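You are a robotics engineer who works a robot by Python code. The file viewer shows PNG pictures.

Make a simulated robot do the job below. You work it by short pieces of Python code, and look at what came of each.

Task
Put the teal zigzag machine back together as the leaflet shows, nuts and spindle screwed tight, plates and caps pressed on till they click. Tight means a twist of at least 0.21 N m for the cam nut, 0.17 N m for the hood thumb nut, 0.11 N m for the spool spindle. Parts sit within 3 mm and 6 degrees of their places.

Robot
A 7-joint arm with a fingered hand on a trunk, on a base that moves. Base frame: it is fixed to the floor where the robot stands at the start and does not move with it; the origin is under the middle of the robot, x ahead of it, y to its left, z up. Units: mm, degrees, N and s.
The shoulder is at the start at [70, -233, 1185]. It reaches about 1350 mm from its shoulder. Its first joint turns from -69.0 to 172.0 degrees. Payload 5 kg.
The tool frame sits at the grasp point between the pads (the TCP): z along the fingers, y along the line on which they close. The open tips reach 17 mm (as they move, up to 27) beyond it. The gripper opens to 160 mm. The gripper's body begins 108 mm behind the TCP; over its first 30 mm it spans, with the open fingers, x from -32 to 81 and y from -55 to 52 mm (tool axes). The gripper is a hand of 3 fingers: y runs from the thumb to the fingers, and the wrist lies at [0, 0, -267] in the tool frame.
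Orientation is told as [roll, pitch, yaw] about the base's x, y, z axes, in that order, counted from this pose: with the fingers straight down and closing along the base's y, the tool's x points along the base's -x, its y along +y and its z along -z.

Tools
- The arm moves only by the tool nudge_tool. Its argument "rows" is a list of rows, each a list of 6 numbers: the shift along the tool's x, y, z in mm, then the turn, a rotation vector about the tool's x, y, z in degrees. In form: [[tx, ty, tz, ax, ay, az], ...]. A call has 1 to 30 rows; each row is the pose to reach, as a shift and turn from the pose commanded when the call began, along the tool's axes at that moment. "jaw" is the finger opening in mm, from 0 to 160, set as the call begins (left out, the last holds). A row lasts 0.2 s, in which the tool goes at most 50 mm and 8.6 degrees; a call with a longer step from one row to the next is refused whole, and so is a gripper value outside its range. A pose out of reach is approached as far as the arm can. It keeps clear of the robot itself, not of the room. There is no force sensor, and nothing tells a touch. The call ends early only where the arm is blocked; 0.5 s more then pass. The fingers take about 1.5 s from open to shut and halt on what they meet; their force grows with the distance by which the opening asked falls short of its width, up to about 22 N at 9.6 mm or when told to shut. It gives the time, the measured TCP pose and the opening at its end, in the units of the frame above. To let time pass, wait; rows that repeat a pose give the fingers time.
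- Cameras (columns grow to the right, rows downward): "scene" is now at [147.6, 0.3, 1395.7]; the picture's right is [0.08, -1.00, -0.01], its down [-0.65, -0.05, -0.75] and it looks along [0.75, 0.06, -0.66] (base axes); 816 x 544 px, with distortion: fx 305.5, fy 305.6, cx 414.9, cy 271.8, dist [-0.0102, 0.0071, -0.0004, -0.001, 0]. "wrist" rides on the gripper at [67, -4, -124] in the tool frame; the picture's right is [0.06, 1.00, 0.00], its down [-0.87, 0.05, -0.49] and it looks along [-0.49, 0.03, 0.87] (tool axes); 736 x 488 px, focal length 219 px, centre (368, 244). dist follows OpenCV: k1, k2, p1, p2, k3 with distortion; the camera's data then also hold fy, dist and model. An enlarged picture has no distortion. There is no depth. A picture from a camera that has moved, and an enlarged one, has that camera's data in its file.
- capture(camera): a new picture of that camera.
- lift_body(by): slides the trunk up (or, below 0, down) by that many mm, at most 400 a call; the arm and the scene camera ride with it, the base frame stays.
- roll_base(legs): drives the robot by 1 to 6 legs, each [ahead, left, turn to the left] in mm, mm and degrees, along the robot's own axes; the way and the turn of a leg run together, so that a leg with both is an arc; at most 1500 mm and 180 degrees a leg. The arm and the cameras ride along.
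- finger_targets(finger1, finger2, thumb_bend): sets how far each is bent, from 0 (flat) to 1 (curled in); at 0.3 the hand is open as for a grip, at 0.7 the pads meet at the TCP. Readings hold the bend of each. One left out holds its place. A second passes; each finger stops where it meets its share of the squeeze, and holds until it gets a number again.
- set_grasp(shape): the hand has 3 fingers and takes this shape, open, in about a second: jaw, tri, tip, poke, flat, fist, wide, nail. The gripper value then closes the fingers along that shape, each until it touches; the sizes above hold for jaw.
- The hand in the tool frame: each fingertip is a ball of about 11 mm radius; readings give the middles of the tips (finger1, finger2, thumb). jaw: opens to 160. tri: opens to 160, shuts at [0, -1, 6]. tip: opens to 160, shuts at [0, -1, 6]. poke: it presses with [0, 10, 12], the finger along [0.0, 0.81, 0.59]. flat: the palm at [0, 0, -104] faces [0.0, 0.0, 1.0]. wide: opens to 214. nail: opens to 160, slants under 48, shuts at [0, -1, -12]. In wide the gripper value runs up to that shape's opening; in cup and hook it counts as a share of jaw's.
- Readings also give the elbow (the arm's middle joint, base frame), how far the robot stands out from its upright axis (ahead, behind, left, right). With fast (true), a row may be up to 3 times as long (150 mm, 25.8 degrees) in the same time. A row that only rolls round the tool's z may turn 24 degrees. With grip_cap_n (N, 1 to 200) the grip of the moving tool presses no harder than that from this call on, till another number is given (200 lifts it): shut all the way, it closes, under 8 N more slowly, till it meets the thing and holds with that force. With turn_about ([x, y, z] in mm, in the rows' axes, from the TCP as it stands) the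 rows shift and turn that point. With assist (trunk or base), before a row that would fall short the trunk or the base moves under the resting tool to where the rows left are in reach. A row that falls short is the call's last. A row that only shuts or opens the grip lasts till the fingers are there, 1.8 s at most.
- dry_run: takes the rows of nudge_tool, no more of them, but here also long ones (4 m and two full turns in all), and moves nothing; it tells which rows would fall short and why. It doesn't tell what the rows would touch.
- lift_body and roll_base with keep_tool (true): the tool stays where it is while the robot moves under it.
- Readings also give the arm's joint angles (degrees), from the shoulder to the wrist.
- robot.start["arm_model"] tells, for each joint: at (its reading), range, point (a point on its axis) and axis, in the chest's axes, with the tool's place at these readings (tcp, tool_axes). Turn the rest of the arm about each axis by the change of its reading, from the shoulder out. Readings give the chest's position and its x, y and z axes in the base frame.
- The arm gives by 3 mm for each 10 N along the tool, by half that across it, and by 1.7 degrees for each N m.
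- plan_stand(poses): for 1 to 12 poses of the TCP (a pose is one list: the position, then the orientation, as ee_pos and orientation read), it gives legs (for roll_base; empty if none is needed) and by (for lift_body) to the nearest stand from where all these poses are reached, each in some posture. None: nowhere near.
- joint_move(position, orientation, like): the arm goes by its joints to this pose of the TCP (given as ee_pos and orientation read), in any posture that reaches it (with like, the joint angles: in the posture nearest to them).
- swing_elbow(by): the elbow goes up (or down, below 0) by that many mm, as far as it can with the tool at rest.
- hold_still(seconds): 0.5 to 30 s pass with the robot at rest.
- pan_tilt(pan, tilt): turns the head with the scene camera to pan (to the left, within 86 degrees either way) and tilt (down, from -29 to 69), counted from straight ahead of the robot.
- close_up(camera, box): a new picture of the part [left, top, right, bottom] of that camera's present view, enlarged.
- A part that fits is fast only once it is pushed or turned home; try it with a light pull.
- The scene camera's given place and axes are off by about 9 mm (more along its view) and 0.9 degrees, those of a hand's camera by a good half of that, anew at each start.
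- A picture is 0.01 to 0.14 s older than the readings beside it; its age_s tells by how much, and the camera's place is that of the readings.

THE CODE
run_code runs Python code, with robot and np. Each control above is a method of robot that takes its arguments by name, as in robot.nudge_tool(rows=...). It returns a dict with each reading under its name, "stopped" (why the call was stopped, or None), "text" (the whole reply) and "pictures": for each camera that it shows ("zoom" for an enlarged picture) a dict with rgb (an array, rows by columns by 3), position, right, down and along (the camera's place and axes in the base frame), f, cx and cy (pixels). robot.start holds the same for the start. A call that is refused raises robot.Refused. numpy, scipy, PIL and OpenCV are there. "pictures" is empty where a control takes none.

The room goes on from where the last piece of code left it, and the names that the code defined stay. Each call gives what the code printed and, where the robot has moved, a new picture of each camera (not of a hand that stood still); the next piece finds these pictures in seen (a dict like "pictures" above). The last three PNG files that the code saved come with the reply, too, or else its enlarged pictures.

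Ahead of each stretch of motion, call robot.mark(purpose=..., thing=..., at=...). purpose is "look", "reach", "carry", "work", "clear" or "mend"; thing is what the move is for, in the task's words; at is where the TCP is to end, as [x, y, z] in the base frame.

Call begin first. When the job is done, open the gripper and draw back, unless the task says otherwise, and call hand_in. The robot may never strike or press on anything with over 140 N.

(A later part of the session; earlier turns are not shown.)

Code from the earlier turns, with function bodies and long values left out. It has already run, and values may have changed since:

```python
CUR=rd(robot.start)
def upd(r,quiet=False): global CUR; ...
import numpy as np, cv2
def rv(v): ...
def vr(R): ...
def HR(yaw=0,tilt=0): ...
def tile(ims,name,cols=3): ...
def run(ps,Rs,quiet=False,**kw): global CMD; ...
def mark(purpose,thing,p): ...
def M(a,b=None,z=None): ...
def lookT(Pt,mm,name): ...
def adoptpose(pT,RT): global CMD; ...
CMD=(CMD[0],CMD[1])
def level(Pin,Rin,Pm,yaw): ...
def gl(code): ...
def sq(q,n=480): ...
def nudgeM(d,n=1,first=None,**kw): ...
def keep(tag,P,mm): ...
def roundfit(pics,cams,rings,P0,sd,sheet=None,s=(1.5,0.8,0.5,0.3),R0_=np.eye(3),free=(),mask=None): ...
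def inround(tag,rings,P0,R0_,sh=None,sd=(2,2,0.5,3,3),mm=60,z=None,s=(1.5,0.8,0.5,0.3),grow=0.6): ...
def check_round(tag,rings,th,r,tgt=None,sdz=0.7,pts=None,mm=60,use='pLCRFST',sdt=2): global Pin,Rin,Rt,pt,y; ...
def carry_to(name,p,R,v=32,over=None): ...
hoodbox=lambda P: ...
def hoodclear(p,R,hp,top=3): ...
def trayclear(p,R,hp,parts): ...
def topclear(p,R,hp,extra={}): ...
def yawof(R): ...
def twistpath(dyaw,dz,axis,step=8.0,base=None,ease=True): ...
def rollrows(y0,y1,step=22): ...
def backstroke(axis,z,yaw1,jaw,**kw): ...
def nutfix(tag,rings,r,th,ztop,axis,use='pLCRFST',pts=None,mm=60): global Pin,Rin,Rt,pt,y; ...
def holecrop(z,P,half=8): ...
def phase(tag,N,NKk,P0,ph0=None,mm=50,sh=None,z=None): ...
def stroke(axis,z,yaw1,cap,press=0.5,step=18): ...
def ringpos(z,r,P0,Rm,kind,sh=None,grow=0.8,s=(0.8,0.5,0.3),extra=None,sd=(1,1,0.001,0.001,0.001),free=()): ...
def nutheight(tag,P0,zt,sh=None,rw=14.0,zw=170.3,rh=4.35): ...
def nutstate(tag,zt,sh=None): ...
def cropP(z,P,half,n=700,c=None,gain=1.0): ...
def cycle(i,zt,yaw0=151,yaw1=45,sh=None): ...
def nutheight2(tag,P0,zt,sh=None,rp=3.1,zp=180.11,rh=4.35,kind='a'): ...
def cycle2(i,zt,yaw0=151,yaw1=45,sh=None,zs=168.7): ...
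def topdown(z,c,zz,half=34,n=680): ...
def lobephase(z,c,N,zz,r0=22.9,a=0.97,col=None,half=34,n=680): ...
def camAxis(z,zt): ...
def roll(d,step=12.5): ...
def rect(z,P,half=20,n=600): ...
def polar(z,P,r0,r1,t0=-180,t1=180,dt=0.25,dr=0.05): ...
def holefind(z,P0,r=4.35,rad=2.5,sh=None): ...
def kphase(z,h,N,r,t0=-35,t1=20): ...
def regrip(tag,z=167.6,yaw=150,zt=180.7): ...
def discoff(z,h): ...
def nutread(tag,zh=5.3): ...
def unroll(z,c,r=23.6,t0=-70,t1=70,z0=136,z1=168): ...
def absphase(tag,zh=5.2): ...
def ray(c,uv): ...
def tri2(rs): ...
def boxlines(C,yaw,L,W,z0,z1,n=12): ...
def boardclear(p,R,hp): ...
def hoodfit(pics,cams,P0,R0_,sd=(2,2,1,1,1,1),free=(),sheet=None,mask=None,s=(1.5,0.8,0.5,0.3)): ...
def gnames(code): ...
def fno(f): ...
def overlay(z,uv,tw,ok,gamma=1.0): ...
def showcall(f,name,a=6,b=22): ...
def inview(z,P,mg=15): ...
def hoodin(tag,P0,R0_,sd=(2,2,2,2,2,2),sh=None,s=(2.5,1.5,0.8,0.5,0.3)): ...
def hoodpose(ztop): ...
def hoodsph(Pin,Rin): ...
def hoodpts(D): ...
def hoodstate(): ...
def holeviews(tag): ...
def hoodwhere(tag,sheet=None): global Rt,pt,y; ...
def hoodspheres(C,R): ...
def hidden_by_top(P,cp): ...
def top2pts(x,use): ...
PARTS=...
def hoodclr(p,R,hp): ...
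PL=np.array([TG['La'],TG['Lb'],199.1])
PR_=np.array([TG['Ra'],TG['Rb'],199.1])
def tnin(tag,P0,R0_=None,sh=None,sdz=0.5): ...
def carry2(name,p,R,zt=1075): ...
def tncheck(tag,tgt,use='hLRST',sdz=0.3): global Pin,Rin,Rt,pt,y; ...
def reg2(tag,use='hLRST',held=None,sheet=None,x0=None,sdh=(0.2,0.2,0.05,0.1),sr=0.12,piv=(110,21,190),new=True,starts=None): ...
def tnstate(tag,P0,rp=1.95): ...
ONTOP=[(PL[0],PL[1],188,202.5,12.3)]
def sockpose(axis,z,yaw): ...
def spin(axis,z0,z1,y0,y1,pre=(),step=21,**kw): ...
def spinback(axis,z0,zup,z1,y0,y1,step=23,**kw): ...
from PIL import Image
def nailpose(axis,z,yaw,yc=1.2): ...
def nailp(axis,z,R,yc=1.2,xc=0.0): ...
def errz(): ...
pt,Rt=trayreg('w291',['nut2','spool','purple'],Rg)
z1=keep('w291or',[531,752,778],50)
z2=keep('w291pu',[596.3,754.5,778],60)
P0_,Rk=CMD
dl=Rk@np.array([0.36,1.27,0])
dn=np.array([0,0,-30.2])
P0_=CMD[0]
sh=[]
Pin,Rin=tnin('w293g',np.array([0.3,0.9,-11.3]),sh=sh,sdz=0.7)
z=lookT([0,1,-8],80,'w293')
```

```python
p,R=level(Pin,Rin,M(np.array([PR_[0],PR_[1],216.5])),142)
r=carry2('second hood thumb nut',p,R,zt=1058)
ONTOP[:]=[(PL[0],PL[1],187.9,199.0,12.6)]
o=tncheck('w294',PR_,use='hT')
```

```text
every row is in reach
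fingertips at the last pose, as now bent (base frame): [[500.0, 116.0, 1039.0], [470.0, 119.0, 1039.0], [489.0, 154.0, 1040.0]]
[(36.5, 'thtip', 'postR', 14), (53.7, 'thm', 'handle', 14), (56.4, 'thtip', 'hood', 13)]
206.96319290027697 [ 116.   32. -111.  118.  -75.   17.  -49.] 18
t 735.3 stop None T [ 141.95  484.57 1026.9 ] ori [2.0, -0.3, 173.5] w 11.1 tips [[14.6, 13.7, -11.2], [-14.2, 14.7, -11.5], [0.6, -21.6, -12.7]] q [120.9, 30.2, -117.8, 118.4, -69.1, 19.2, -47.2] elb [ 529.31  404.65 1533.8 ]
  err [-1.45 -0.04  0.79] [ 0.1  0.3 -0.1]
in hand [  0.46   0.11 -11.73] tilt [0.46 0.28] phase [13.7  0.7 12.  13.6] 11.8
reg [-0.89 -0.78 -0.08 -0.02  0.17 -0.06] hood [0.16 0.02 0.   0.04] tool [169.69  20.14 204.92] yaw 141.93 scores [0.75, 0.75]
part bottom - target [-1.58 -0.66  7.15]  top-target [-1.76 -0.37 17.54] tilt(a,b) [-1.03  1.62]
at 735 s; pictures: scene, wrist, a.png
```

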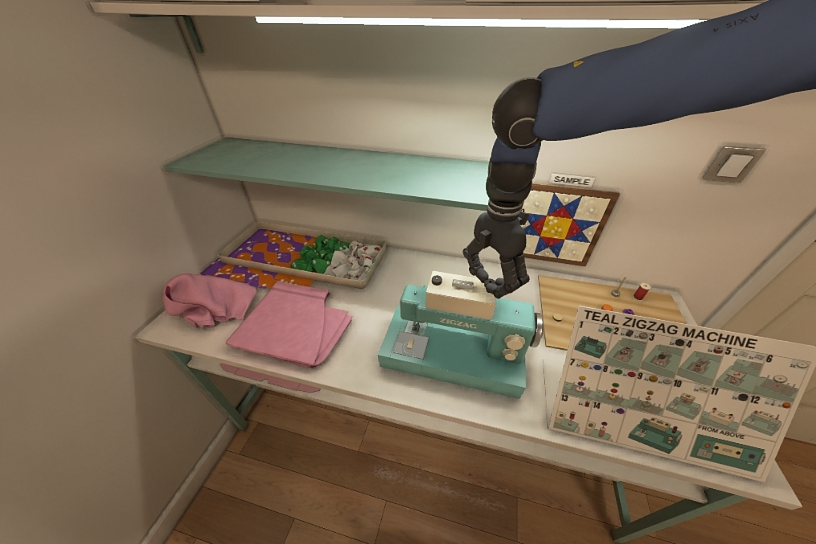

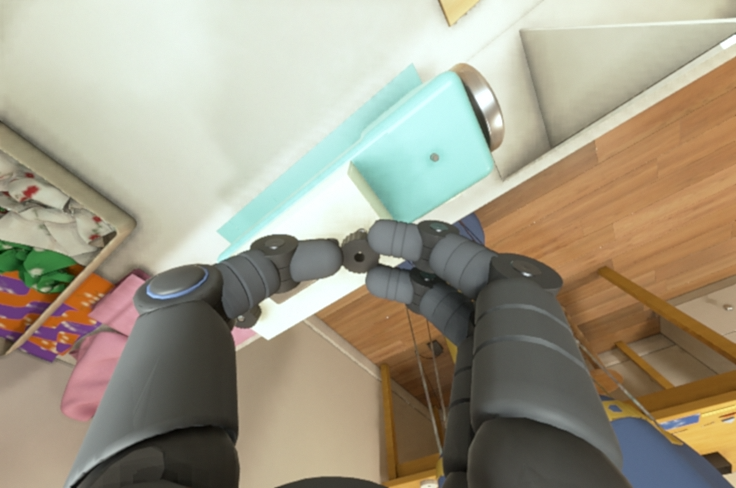

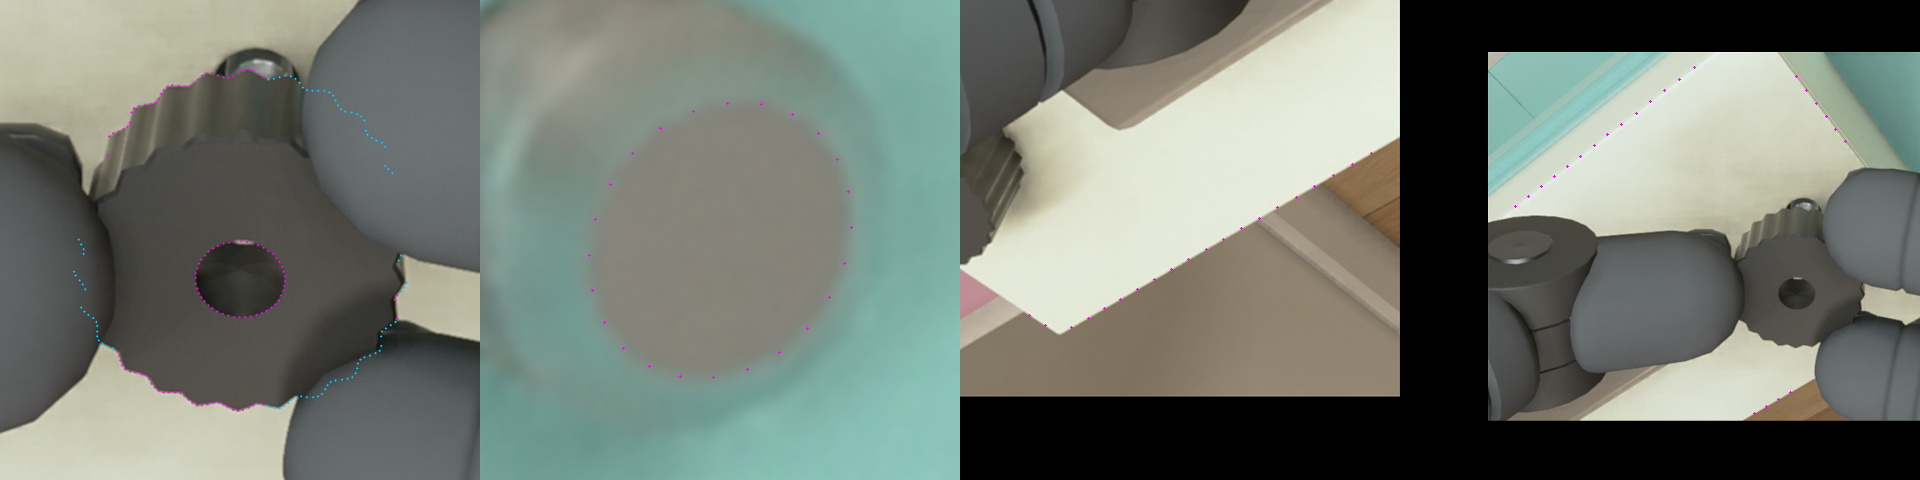

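```python
adoptpose(pt,Rt)
p,R=level(Pin,Rin,M(np.array([PR_[0],PR_[1],199.1+10.4+2.2])),142)
mark('carry','second hood thumb nut',p-[0,0,8.8])
r=run([p+[0,0,2.0],p],[R,R])
o=tncheck('w295',PR_,use='hT')
```

```text
t 736.0 stop None T [ 143.77  484.27 1021.8 ] ori [0.5, 0.2, 173.6] w 11.1 tips [[14.6, 13.7, -11.2], [-14.2, 14.7, -11.5], [0.6, -21.6, -12.7]] q [120.6, 31.0, -117.8, 119.4, -68.4, 17.2, -46.8] elb [ 538.36  403.89 1523.6 ]
  err [ 0.09 -0.31  0.48] [-0.35 -0.01 -0.  ]
in hand [  0.47   0.1  -11.76] tilt [0.37 0.26] phase [13.7 14.4 11.1 13.6] 11.7
reg [-1.53 -0.76  1.1  -0.04  0.2  -0.04] hood [0.02 0.   0.   0.01] tool [170.68  21.45 200.27] yaw 141.95 scores [0.76, 0.76]
part bottom - target [-0.55  0.64  2.54]  top-target [-0.61  0.69 12.94] tilt(a,b) [-0.3   0.27]
at 736 s; pictures: scene, wrist, a.png
```

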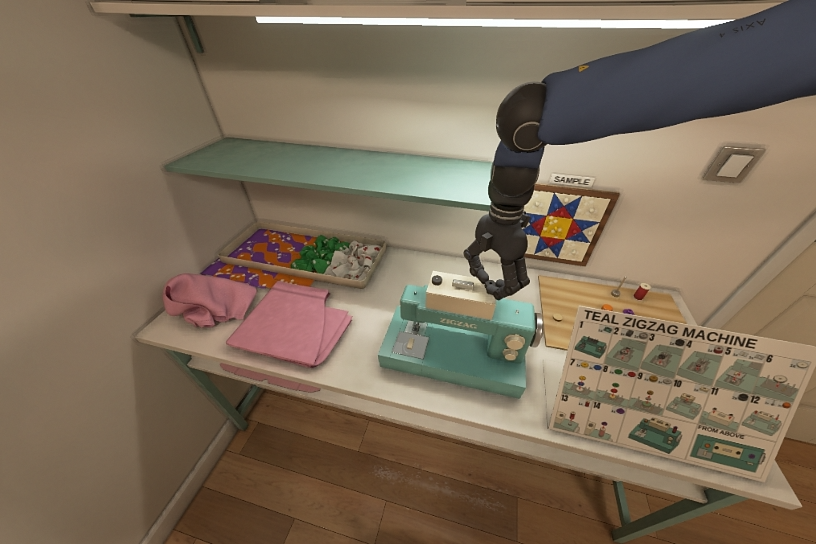

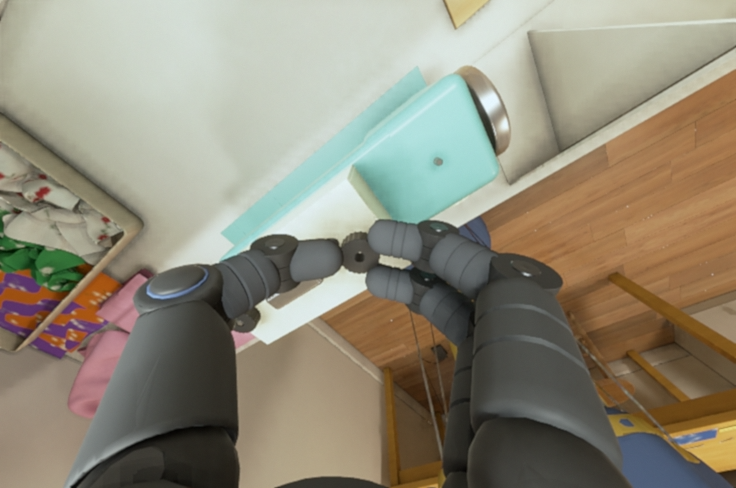

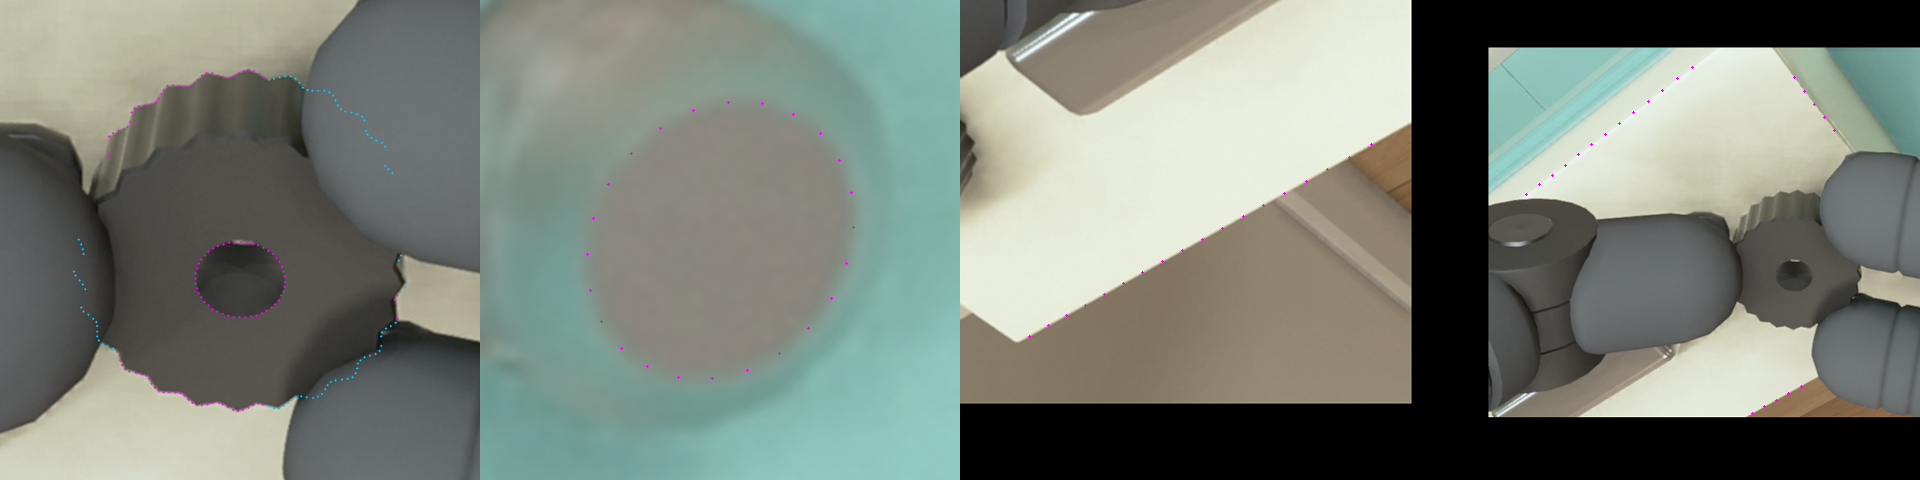

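```python
adoptpose(pt,Rt)
r=nudgeM([0,0,-8.4],n=3,first=[0.55,-0.64,-1.0])
o=tncheck('w296',PR_,use='hT')
h,d,im=tnstate('w296n',Pin); Image.fromarray(im).save('b.png')
```

```text
t 737.3 stop None T [ 143.7   484.55 1012.8 ] ori [0.5, 0.2, 173.7] w 11.5 tips [[14.4, 13.2, -11.5], [-14.2, 14.7, -11.5], [0.6, -21.6, -12.7]] q [120.4, 30.8, -118.8, 119.5, -67.4, 16.5, -46.8] elb [ 536.62  404.5  1522.7 ]
  err [ 0.03 -0.01  0.57] [-0.01  0.22  0.15]
in hand [  0.06  -0.08 -11.81] tilt [-0.08  0.05] phase [14.   0.4  9.6 13.9] 10.9
reg [-0.16 -0.12  0.35 -0.08  0.16 -0.12] hood [ 0.03 -0.01  0.   -0.  ] tool [171.82  21.04 191.37] yaw 141.97 scores [0.76, 0.76]
part bottom - target [ 0.28  0.07 -6.32]  top-target [0.15 0.06 4.08] tilt(a,b) [-0.67 -0.03]
w296n hole [  0.05  -0.08 -11.81] top above post 3.6 0.0 knurl (np.float64(11.0), np.float64(3.1)) abs 11.1
at 737 s; pictures: scene, wrist, a.png, b.png
```

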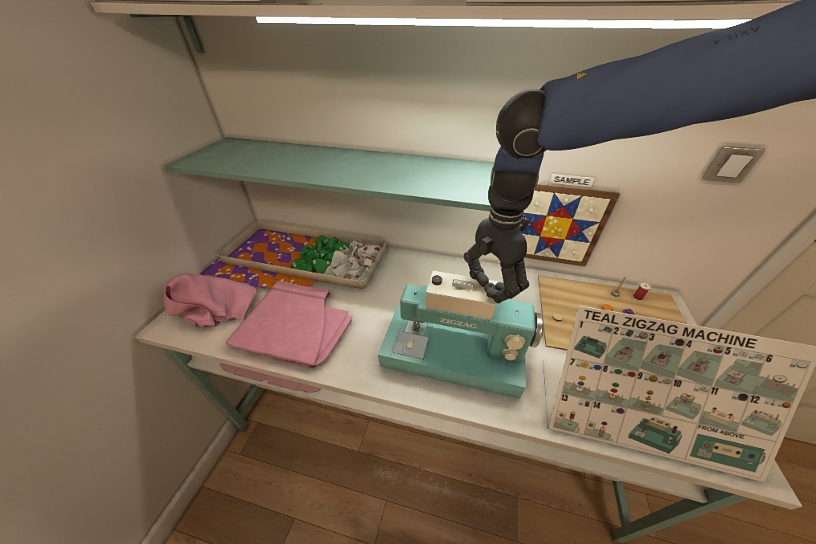

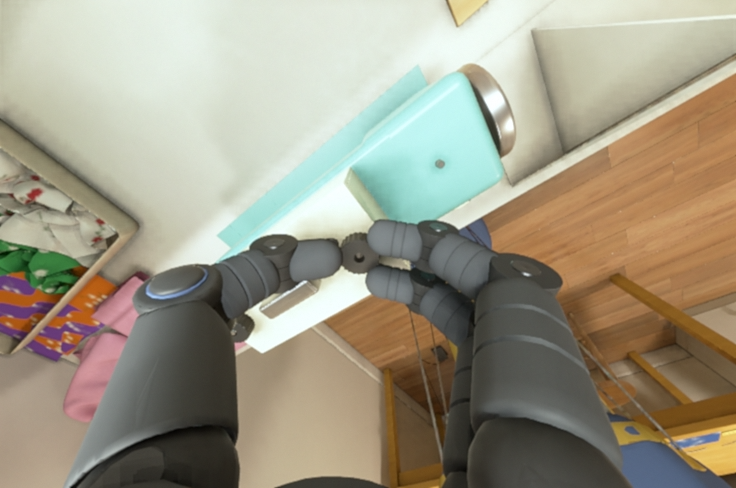

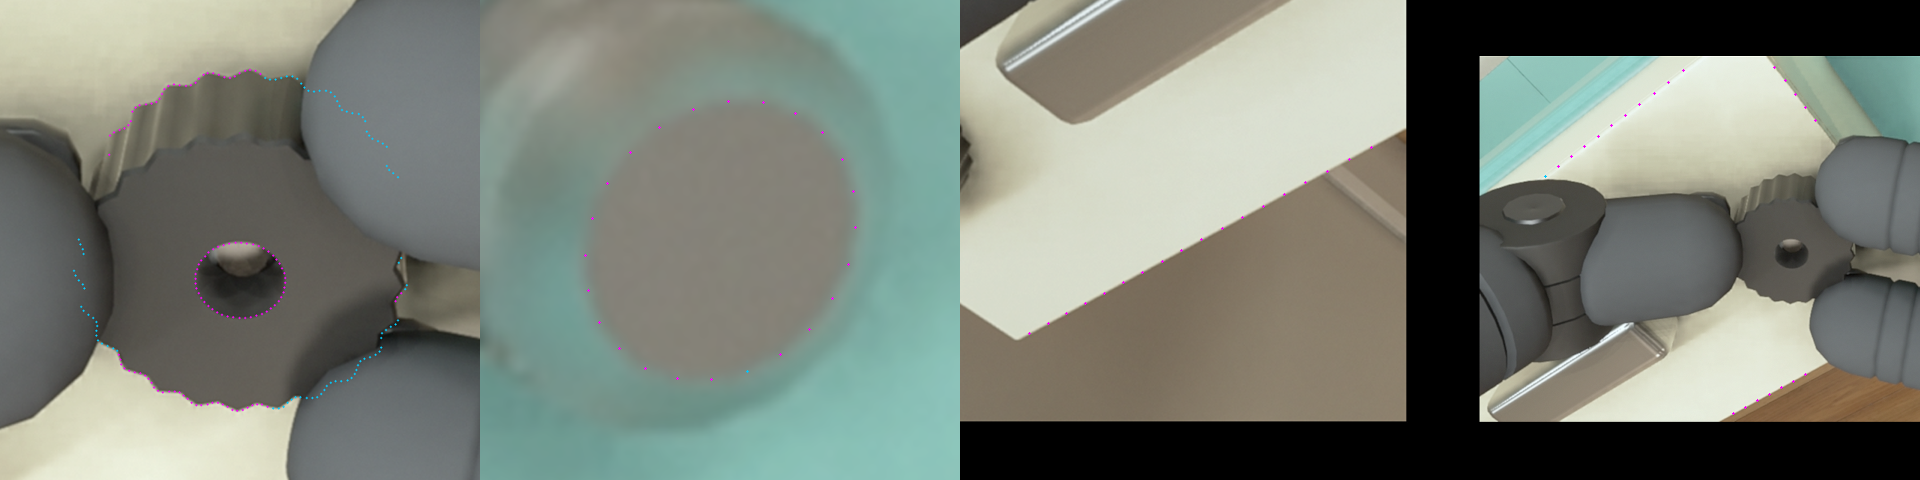

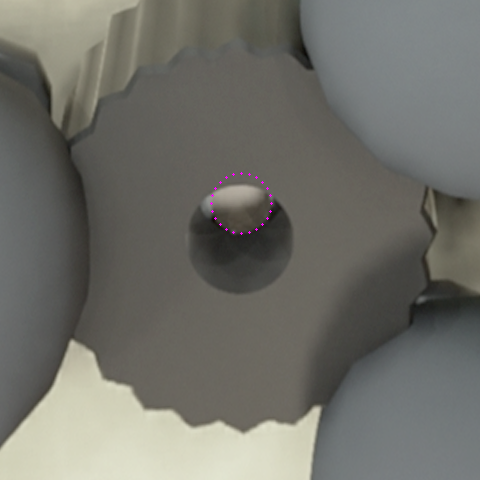

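```python
mark('work','second hood thumb nut',CMD[0]-[0,0,1])
P0_,R0_=CMD; ys_=rollrows(0,80,18)
r=run([P0_-[0,0,0.6+0.5*v/80] for v in ys_],[R0_@rv(np.array([0,0,v])) for v in ys_])
h,d,im=tnstate('w297n',Pin); z=lookT([0,1,-8],80,'w297'); tile([im,z['rgb']],'a.png',cols=2)
```

```text
t 738.9 stop None T [ 143.57  484.51 1012.6 ] ori [0.0, 0.3, 93.9] w 11.2 tips [[15.1, 14.2, -11.3], [-15.0, 14.6, -11.8], [0.6, -21.6, -12.7]] q [116.7, 32.4, -113.8, 119.2, -71.9, 15.2, 32.1] elb [ 546.26  415.59 1496.2 ]
  err [-0.1  -0.04  1.47] [-0.01  0.47  0.35]
w297n hole [  0.04   0.23 -11.81] top above post 3.4 0.0 knurl (np.float64(12.7), np.float64(15.1)) abs 4.6
at 739 s; pictures: scene, wrist, a.png
```

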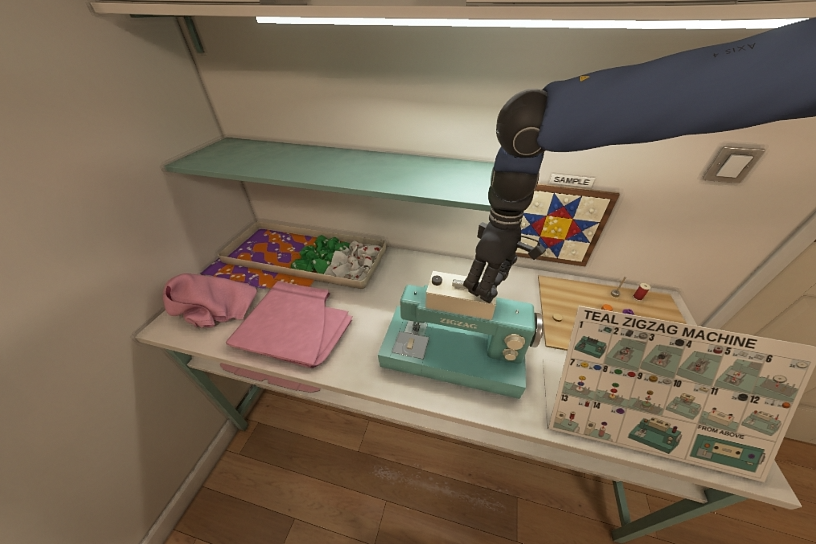

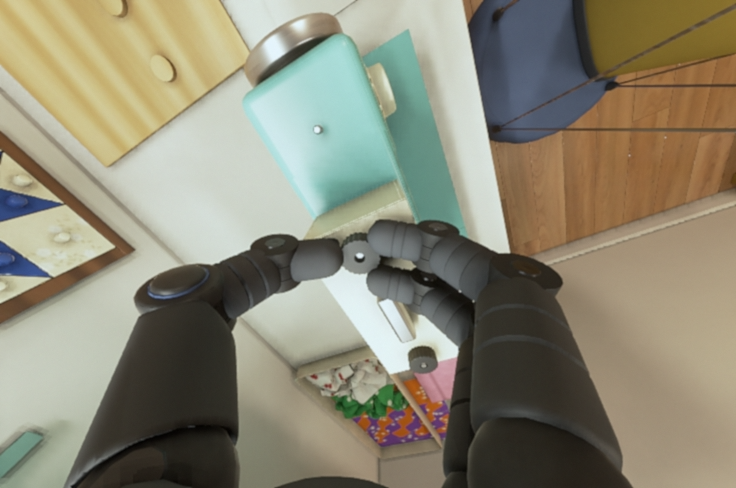

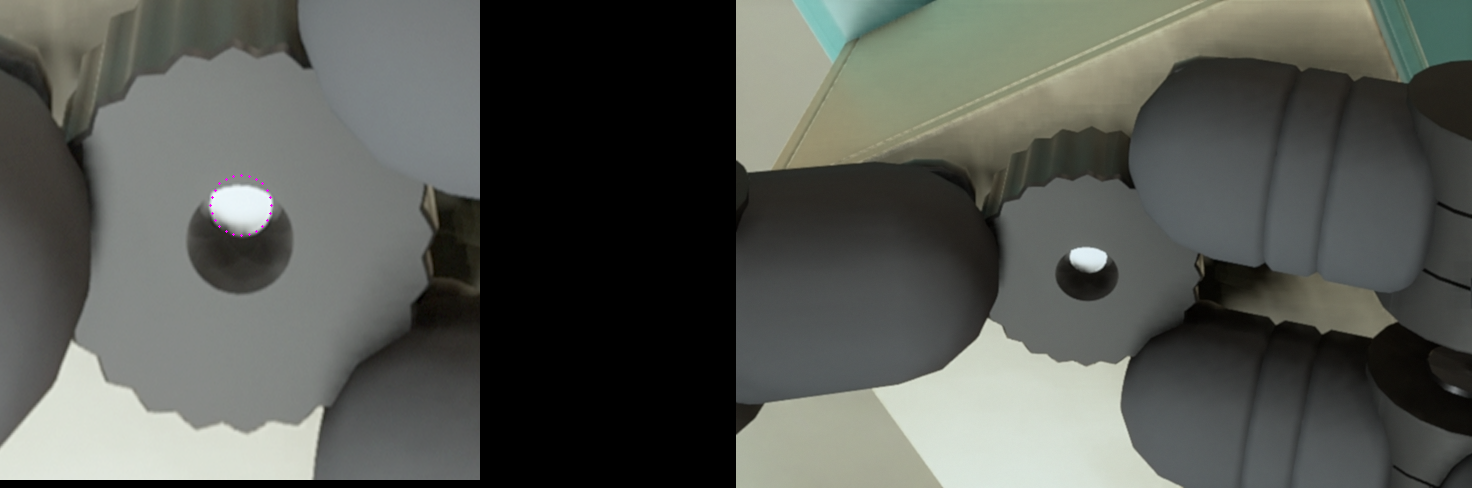

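```python
ntop=199.1+3.4+0.0
P0_,R0_=CMD
mark('work','second hood thumb nut',sockpose(PR_,ntop+16,256)[0])
r=run([P0_+[0,0,1.2],P0_+[0,0,16],M(np.array([PR_[0],PR_[1],236]))],[R0_,R0_,HR(66,0)],jaw=36)
r=upd(robot.set_grasp(shape='tip'))
ys_=rollrows(66,256,22); zs=np.interp(np.arange(len(ys_)),[0,len(ys_)-4,len(ys_)-1],[236,236,226])
Q=[sockpose(PR_,zz,v) for zz,v in zip(zs,ys_)]+[sockpose(PR_,ntop+17,256)]
r=run([q[0] for q in Q],[q[1] for q in Q],fast=True,jaw=6.8,grip_cap_n=6)
ONTOP[:]=[(PL[0],PL[1],187.9,199.0,12.6),(PR_[0],PR_[1],187.9,ntop,12.6)]
sh=[]; pt,Rt,y=reg2('w298',use='hT',sheet=sh)
Pn=Rt.T@(M(np.array([PR_[0],PR_[1],ntop]))-pt); print(Pn, vr(Rt@CMD[1].T))
h,d,im=tnstate('w298n',Pn)
tile([sq(q) for q in sh[-3:]]+[im],'a.png',cols=4)
```

```text
t 740.6 stop None T [ 145.16  483.3  1057.6 ] ori [-0.2, -0.2, 97.9] w 34.3 tips [[14.5, 27.8, -10.6], [-14.8, 28.4, -12.3], [0.1, -29.6, -14.1]] q [122.7, 32.1, -115.8, 119.8, -70.0, 19.5, 28.5] elb [ 547.44  390.79 1537.7 ]
  err [ 1.22 -1.54  0.24] [0.26 0.1  0.3 ]
t 741.5 stop None T [ 145.11  483.21 1057.6 ] ori [-0.2, -0.2, 98.0] w 157.7 tips [[14.9, 85.8, 6.9], [-14.4, 87.3, 7.6], [0.0, -89.0, 5.5]] q [122.7, 32.1, -115.8, 119.8, -70.0, 19.5, 28.5] elb [ 547.44  390.79 1537.7 ]
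t 744.4 stop None T [ 144.71  480.64 1041.1 ] ori [0.1, 0.5, -72.5] w 9.9 tips [[14.4, 15.3, 7.6], [-15.4, 12.7, 5.3], [-0.3, -17.0, 4.2]] q [130.5, 27.4, -129.0, 121.0, -56.8, 21.0, -158.5] elb [ 516.44  367.13 1601.7 ]
  err [ 1.46 -1.38  0.24] [ 0.22  0.46 -0.1 ]
reg [-1.19 -0.3   0.26  0.1  -0.16 -0.12] hood [ 0.   -0.   -0.   -0.01] tool [175.17  17.36 219.33] yaw -103.96 scores [0.87, 0.87]
[ 4.36  2.65 16.87] [0.17 0.44 0.04]
w298n hole [ 1.76  3.6  16.87] top above post 3.25 -0.2 knurl (np.float64(3.7), np.float64(8.2)) abs 12.2
at 744 s; pictures: scene, wrist, a.png
```

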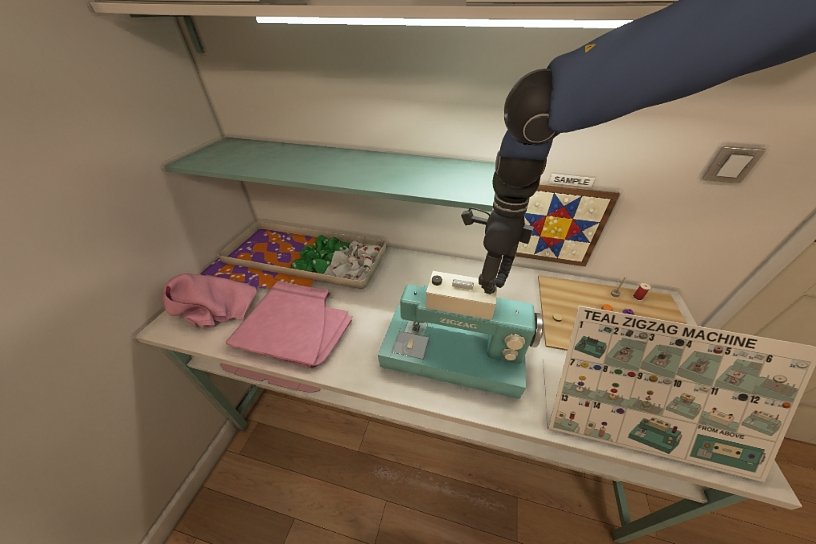

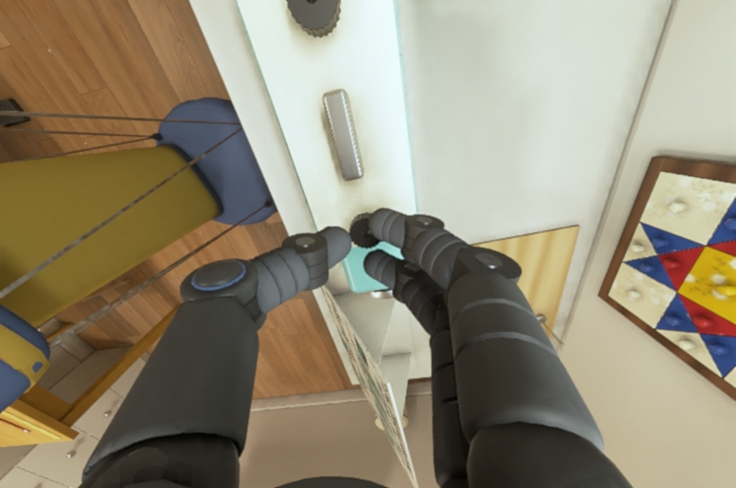

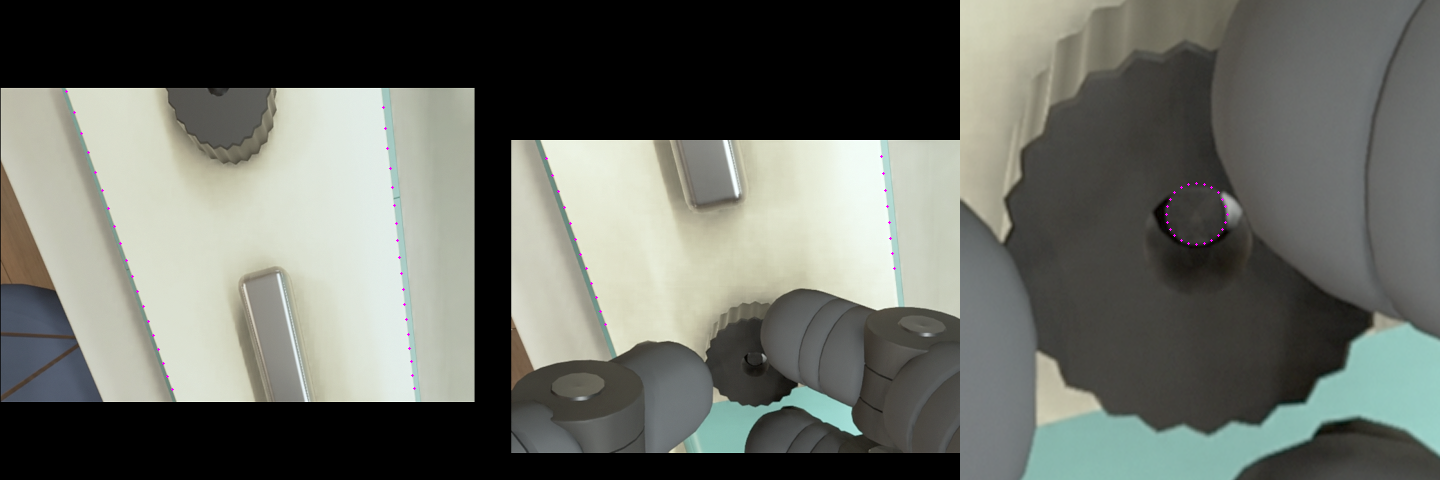

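```python
pt=M(np.array([PR_[0],PR_[1],ntop]))-Rt@h; adoptpose(pt,CMD[1])
mark('work','second hood thumb nut',sockpose(PR_,ntop+9,-68)[0])
r=spin(PR_,ntop+9.8,ntop+8.9,256,-68,pre=(ntop+13,ntop+9.8))
print(CUR["joints allow a turn about the tool's z of"])
h,d,im=tnstate('w299n',np.array([0,2.9,12.0])); z=lookT([0,3,14],70,'w299'); tile([im,z['rgb']],'a.png',cols=2)
```

```text
t 748.6 stop None T [ 143.11  483.39 1038.5 ] ori [0.7, -0.1, -35.9] w 9.9 tips [[14.9, 10.8, 5.2], [-15.0, 9.7, 2.6], [-0.4, -13.3, 2.6]] q [118.2, 33.1, -112.2, 119.9, -73.1, 16.4, 162.2] elb [ 554.16  405.91 1505.6 ]
  err [-1.92  1.24  5.74] [0.69 0.17 0.5 ]
[10.0, -340.0]
w299n hole [ 1.11  1.48 12.  ] top above post 2.45 -0.1 knurl (np.float64(10.4), np.float64(4.1)) abs 12.1
at 749 s; pictures: scene, wrist, a.png
```

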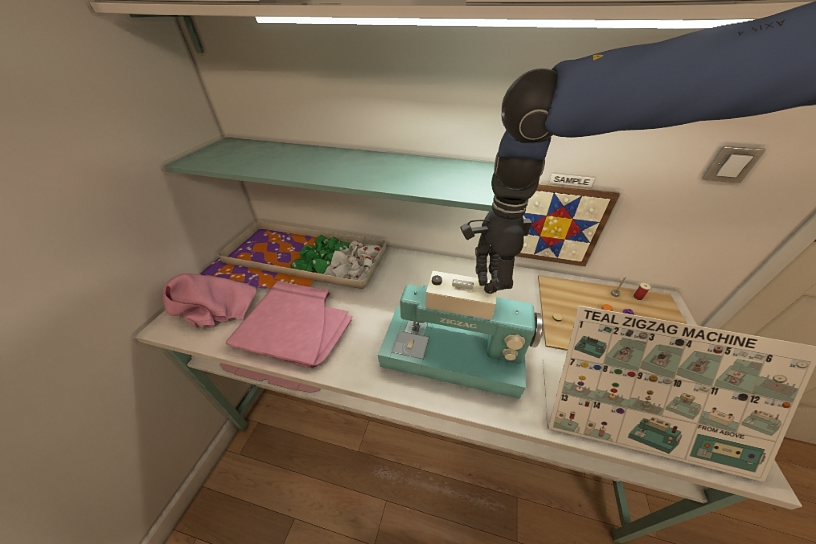

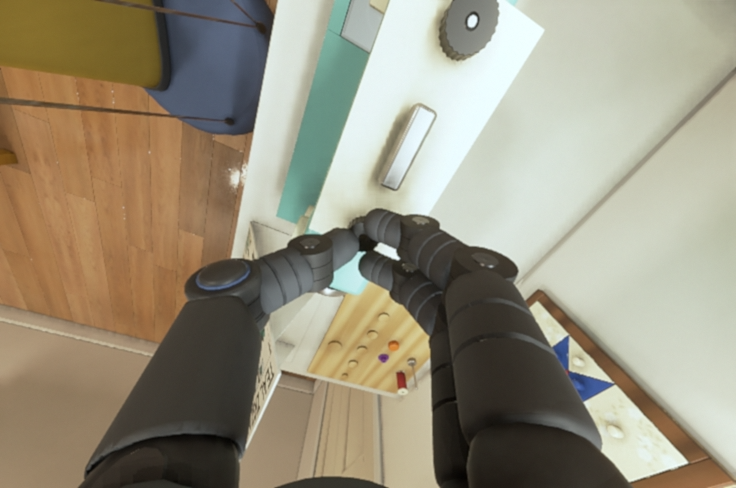

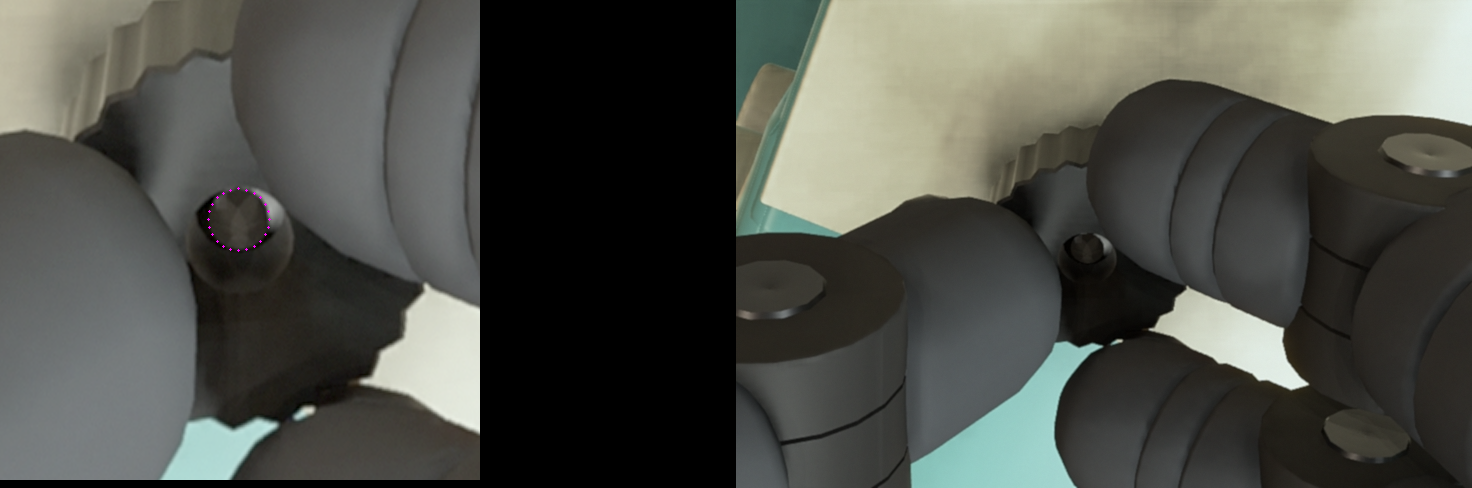

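```python
ntop=199.1+2.45
for k_ in range(2):
    r=spinback(PR_,0,ntop+20,ntop+11.8,-68,256,quiet=True)
    r=spin(PR_,ntop+11.8,ntop+10.9,256,-68)
    h,d,im=tnstate('w30%dn'%k_,np.array([0.5,2.2,14.5])); ntop=199.1+d
    if k_==0: im0=im
z=lookT([0,3,14],70,'w301'); tile([im0,im,z['rgb']],'a.png',cols=3)
```

```text
t 757.0 stop None T [ 145.54  482.01 1035.5 ] ori [0.4, 0.2, -36.5] w 7.0 tips [[15.4, 14.0, 6.3], [-14.6, 12.6, 5.8], [0.5, -14.9, 4.8]] q [117.5, 33.4, -111.7, 119.9, -73.4, 16.2, 162.5] elb [ 555.53  410.24 1500.4 ]
  err [ 0.51 -0.14  1.69] [ 0.3   0.34 -0.1 ]
w300n hole [-0.77  2.8  14.5 ] top above post 1.9 -0.1 knurl (np.float64(5.8), np.float64(4.0)) abs 1.1
t 765.3 stop None T [ 144.74  482.03 1034.5 ] ori [0.3, 0.1, -36.5] w 7.1 tips [[14.5, 14.6, 6.2], [-15.6, 13.9, 6.4], [0.5, -14.9, 4.8]] q [119.8, 32.4, -114.9, 120.0, -70.8, 17.1, 163.0] elb [ 550.6   403.18 1519.7 ]
  err [-0.29 -0.12  1.24] [ 0.24  0.2  -0.1 ]
w301n hole [-1.3   3.86 14.5 ] top above post 2.25 -0.3 knurl (np.float64(14.1), np.float64(2.2)) abs 7.8
at 765 s; pictures: scene, wrist
```

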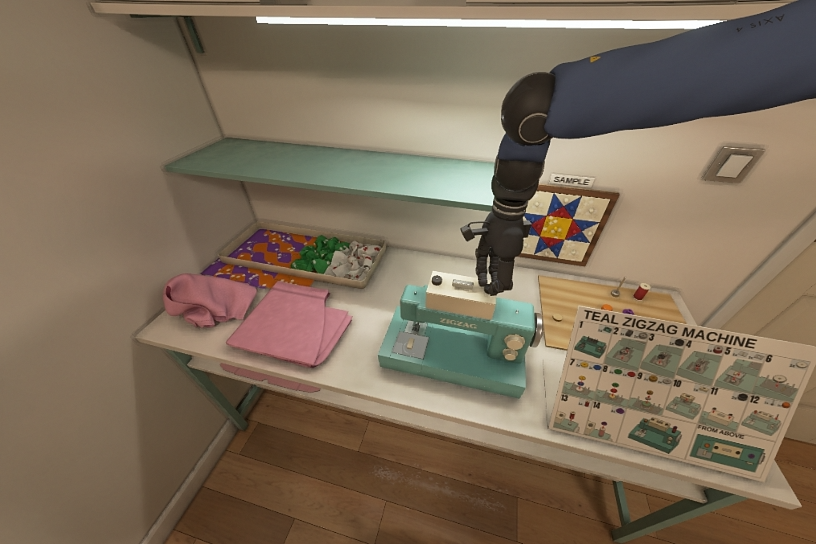

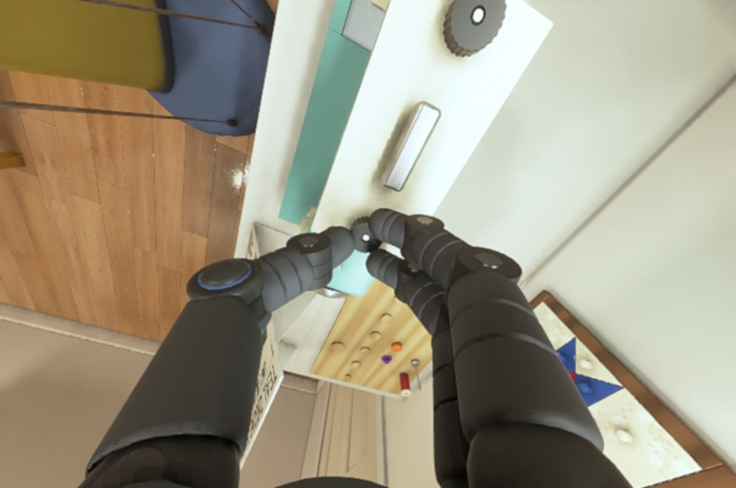

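```python
h,d,im=tnstate('w302n',np.array([-1,3.4,13.0]))
tile([im0,im,sq(z['rgb'])],'a.png',cols=3)
```

```text
w302n hole [ 0.26  3.36 13.  ] top above post 1.05 -0.1 knurl (np.float64(7.7), np.float64(0.6)) abs 14.2
at 765 s; pictures: a.png
```

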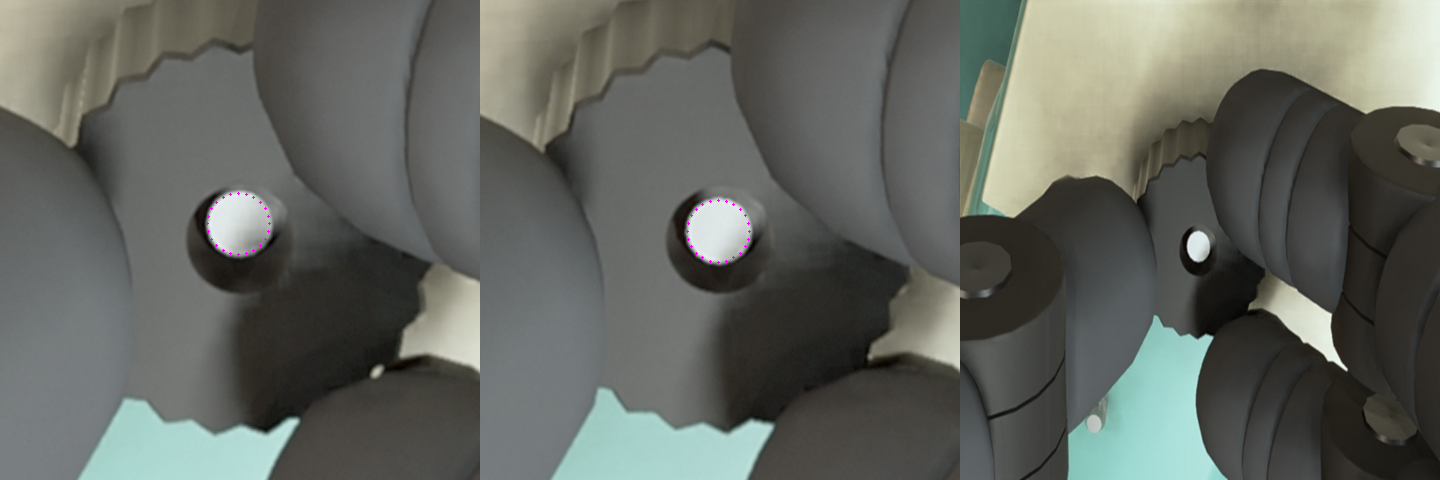

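```python
ntop=199.1+1.05
r=spinback(PR_,0,ntop+20,ntop+11.0,-68,256,quiet=True)
r=spin(PR_,ntop+11.0,ntop+10.1,256,-68)
h,d,im=tnstate('w303n',np.array([0.2,3.0,12.8]))
z=lookT([0,3,14],70,'w303'); tile([im,sq(z['rgb'])],'a.png',cols=2)
```

```text
t 773.5 stop None T [ 145.33  481.66 1035.7 ] ori [0.4, 0.0, -36.2] w 6.6 tips [[14.5, 14.6, 6.2], [-15.6, 13.9, 6.4], [0.4, -14.8, 4.8]] q [119.8, 32.5, -114.9, 119.9, -70.7, 17.0, 162.7] elb [ 549.21  403.79 1518.6 ]
  err [ 0.3  -0.48  4.09] [0.37 0.15 0.2 ]
w303n hole [ 0.27  2.7  12.8 ] top above post 0.25 0.0 knurl (np.float64(5.5), np.float64(3.7)) abs 1.7
at 773 s; pictures: scene, wrist, a.png
```

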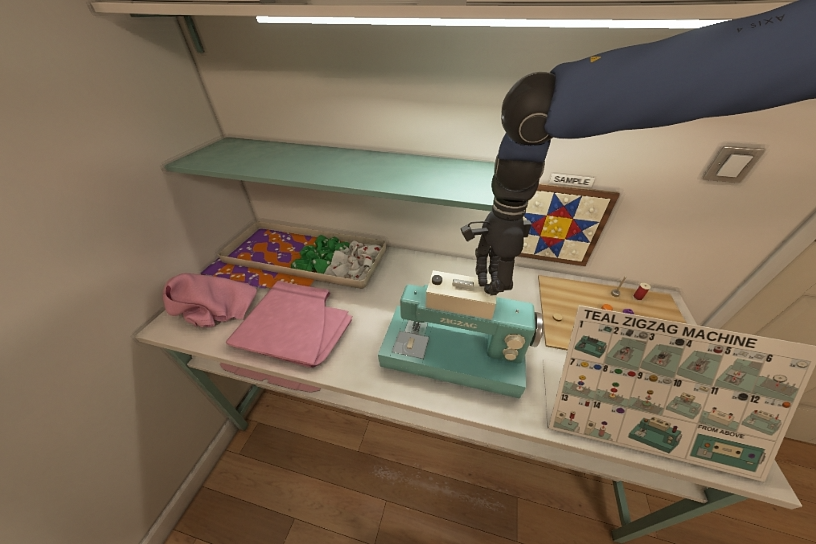

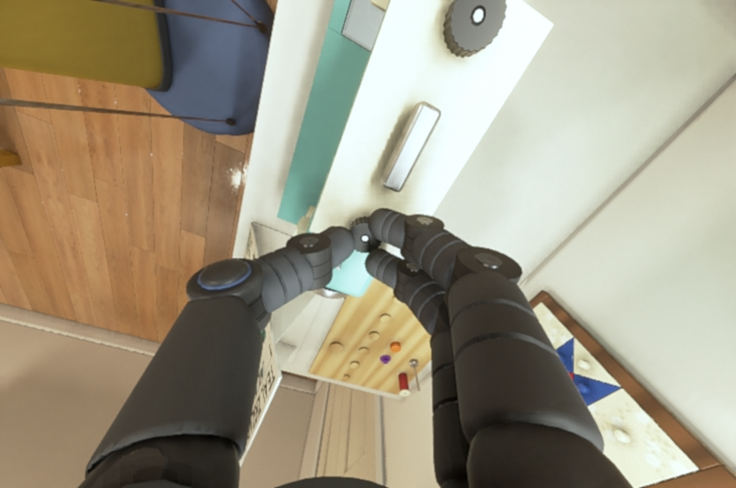

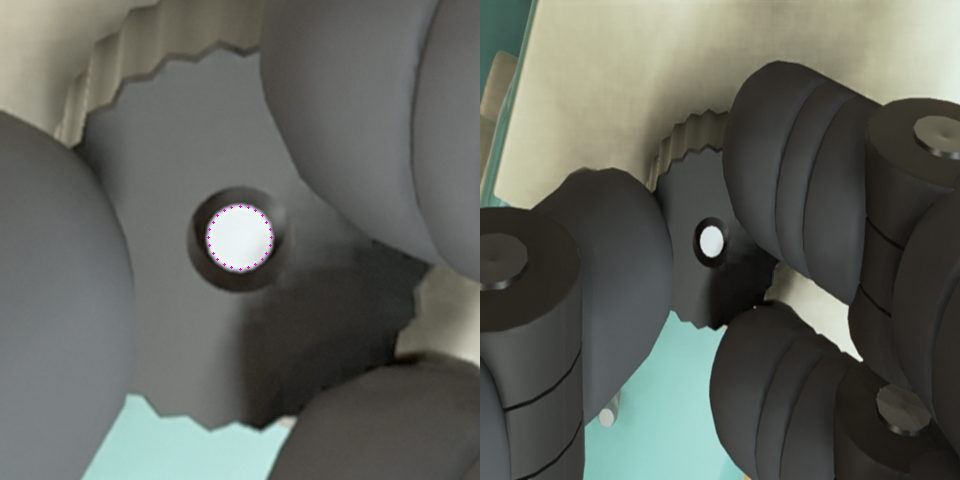

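```python
ntop=199.1+0.25
r=spinback(PR_,0,ntop+20,ntop+11.0,-68,256,quiet=True)
r=spin(PR_,ntop+11.0,ntop+10.4,256,16)
h,d,im=tnstate('w304n',np.array([0.2,2.8,12.8]))
z=lookT([0,3,14],70,'w304'); tile([im,sq(z['rgb'])],'a.png',cols=2)
```

```text
t 780.9 stop None T [ 146.86  486.24 1034.5 ] ori [0.1, -0.3, 48.0] w 7.0 tips [[14.9, 15.1, 6.0], [-15.6, 13.9, 6.4], [0.4, -14.8, 4.8]] q [118.6, 32.9, -113.6, 119.3, -72.0, 16.6, 77.7] elb [ 555.69  407.44 1512.5 ]
  err [0.13 0.61 3.39] [0.26 0.18 0.4 ]
w304n hole [ 1.28  2.85 12.8 ] top above post -0.3 0.0 knurl (np.float64(6.4), np.float64(10.4)) abs 10.0
at 781 s; pictures: scene, wrist, a.png
```

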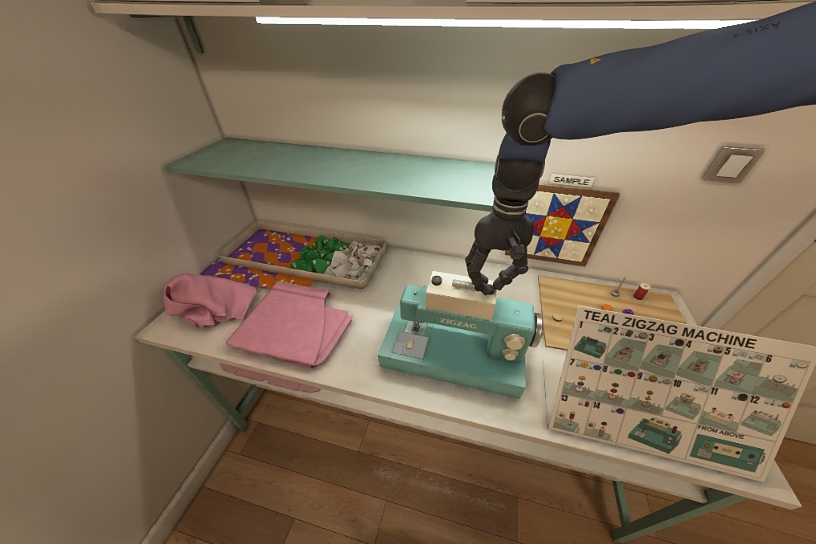

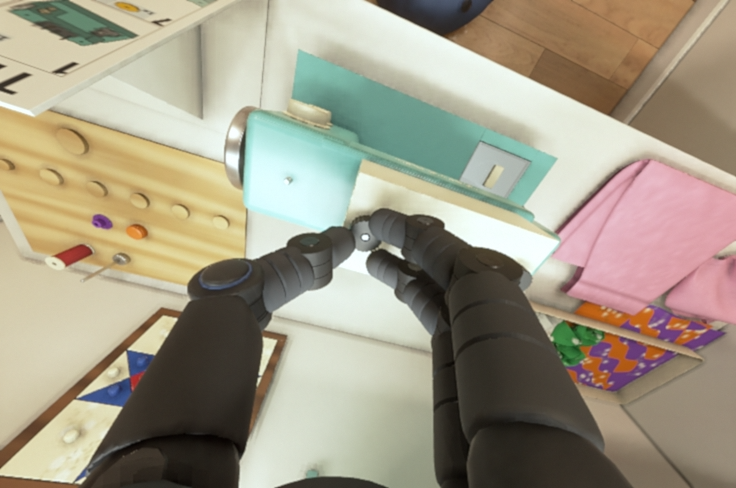

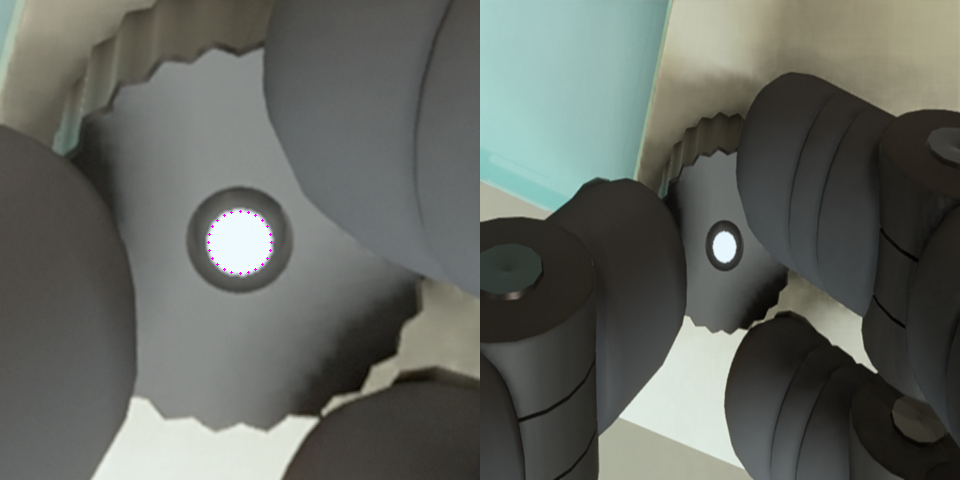

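```python
p1,R1=sockpose(PR_,234,16)
mark('reach','second hood thumb nut',nailpose(PR_,203,130)[0])
r=run([CMD[0]+[0,0,10],p1],[R1,R1],quiet=True)
r=upd(robot.set_grasp(shape='nail'))
ys_=rollrows(16,130,17); zs=np.interp(np.arange(len(ys_)),[0,len(ys_)-2,len(ys_)-1],[234,234,228])
Q=[nailpose(PR_,zz,v) for zz,v in zip(zs,ys_)]+[nailpose(PR_,214,130),nailpose(PR_,203,130)]
r=run([q[0] for q in Q],[q[1] for q in Q],fast=True,jaw=38,grip_cap_n=7)
ONTOP[:]=[(PL[0],PL[1],187.9,199.0,12.6),(PR_[0],PR_[1],187.9,199.0,12.6)]
sh=[]; pt,Rt,y=reg2('w305',use='hT',sheet=sh)
Pn=Rt.T@(M(np.array([PR_[0],PR_[1],198.75]))-pt); print(Pn, vr(Rt@CMD[1].T))
h,d,im=tnstate('w305n',Pn)
tile([sq(q) for q in sh[-3:]]+[im],'a.png',cols=4)
```

```text
t 782.7 stop None T [ 145.29  487.32 1055.7 ] ori [0.2, -0.2, 47.8] w 159.3 tips [[14.4, 88.3, 7.1], [-15.5, 87.4, 6.9], [0.3, -87.6, 5.7]] q [121.7, 32.5, -114.8, 119.3, -71.1, 19.3, 77.8] elb [ 551.31  393.46 1532.9 ]
t 785.8 stop None T [ 143.83  486.47 1025.7 ] ori [-0.5, -0.2, 161.8] w 38.7 tips [[15.6, 30.5, -10.8], [-15.3, 29.8, -11.3], [-0.1, -31.4, -12.3]] q [124.6, 29.7, -123.4, 119.9, -62.4, 18.1, -34.3] elb [ 531.76  390.11 1553.7 ]
  err [0.65 0.71 1.34] [0.25 0.48 0.2 ]
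reg [-1.94 -0.8  -0.29  0.11  0.14 -0.02] hood [ 0.14 -0.05  0.   -0.04] tool [170.49  23.44 203.07] yaw 130.2 scores [0.73, 0.73]
[-0.68  2.48  4.31] [0.19 0.25 0.2 ]
w305n hole [-0.84  2.46  4.31] top above post -0.25 0.0 knurl (np.float64(10.4), np.float64(3.7)) abs 14.8
at 786 s; pictures: scene, wrist, a.png
```

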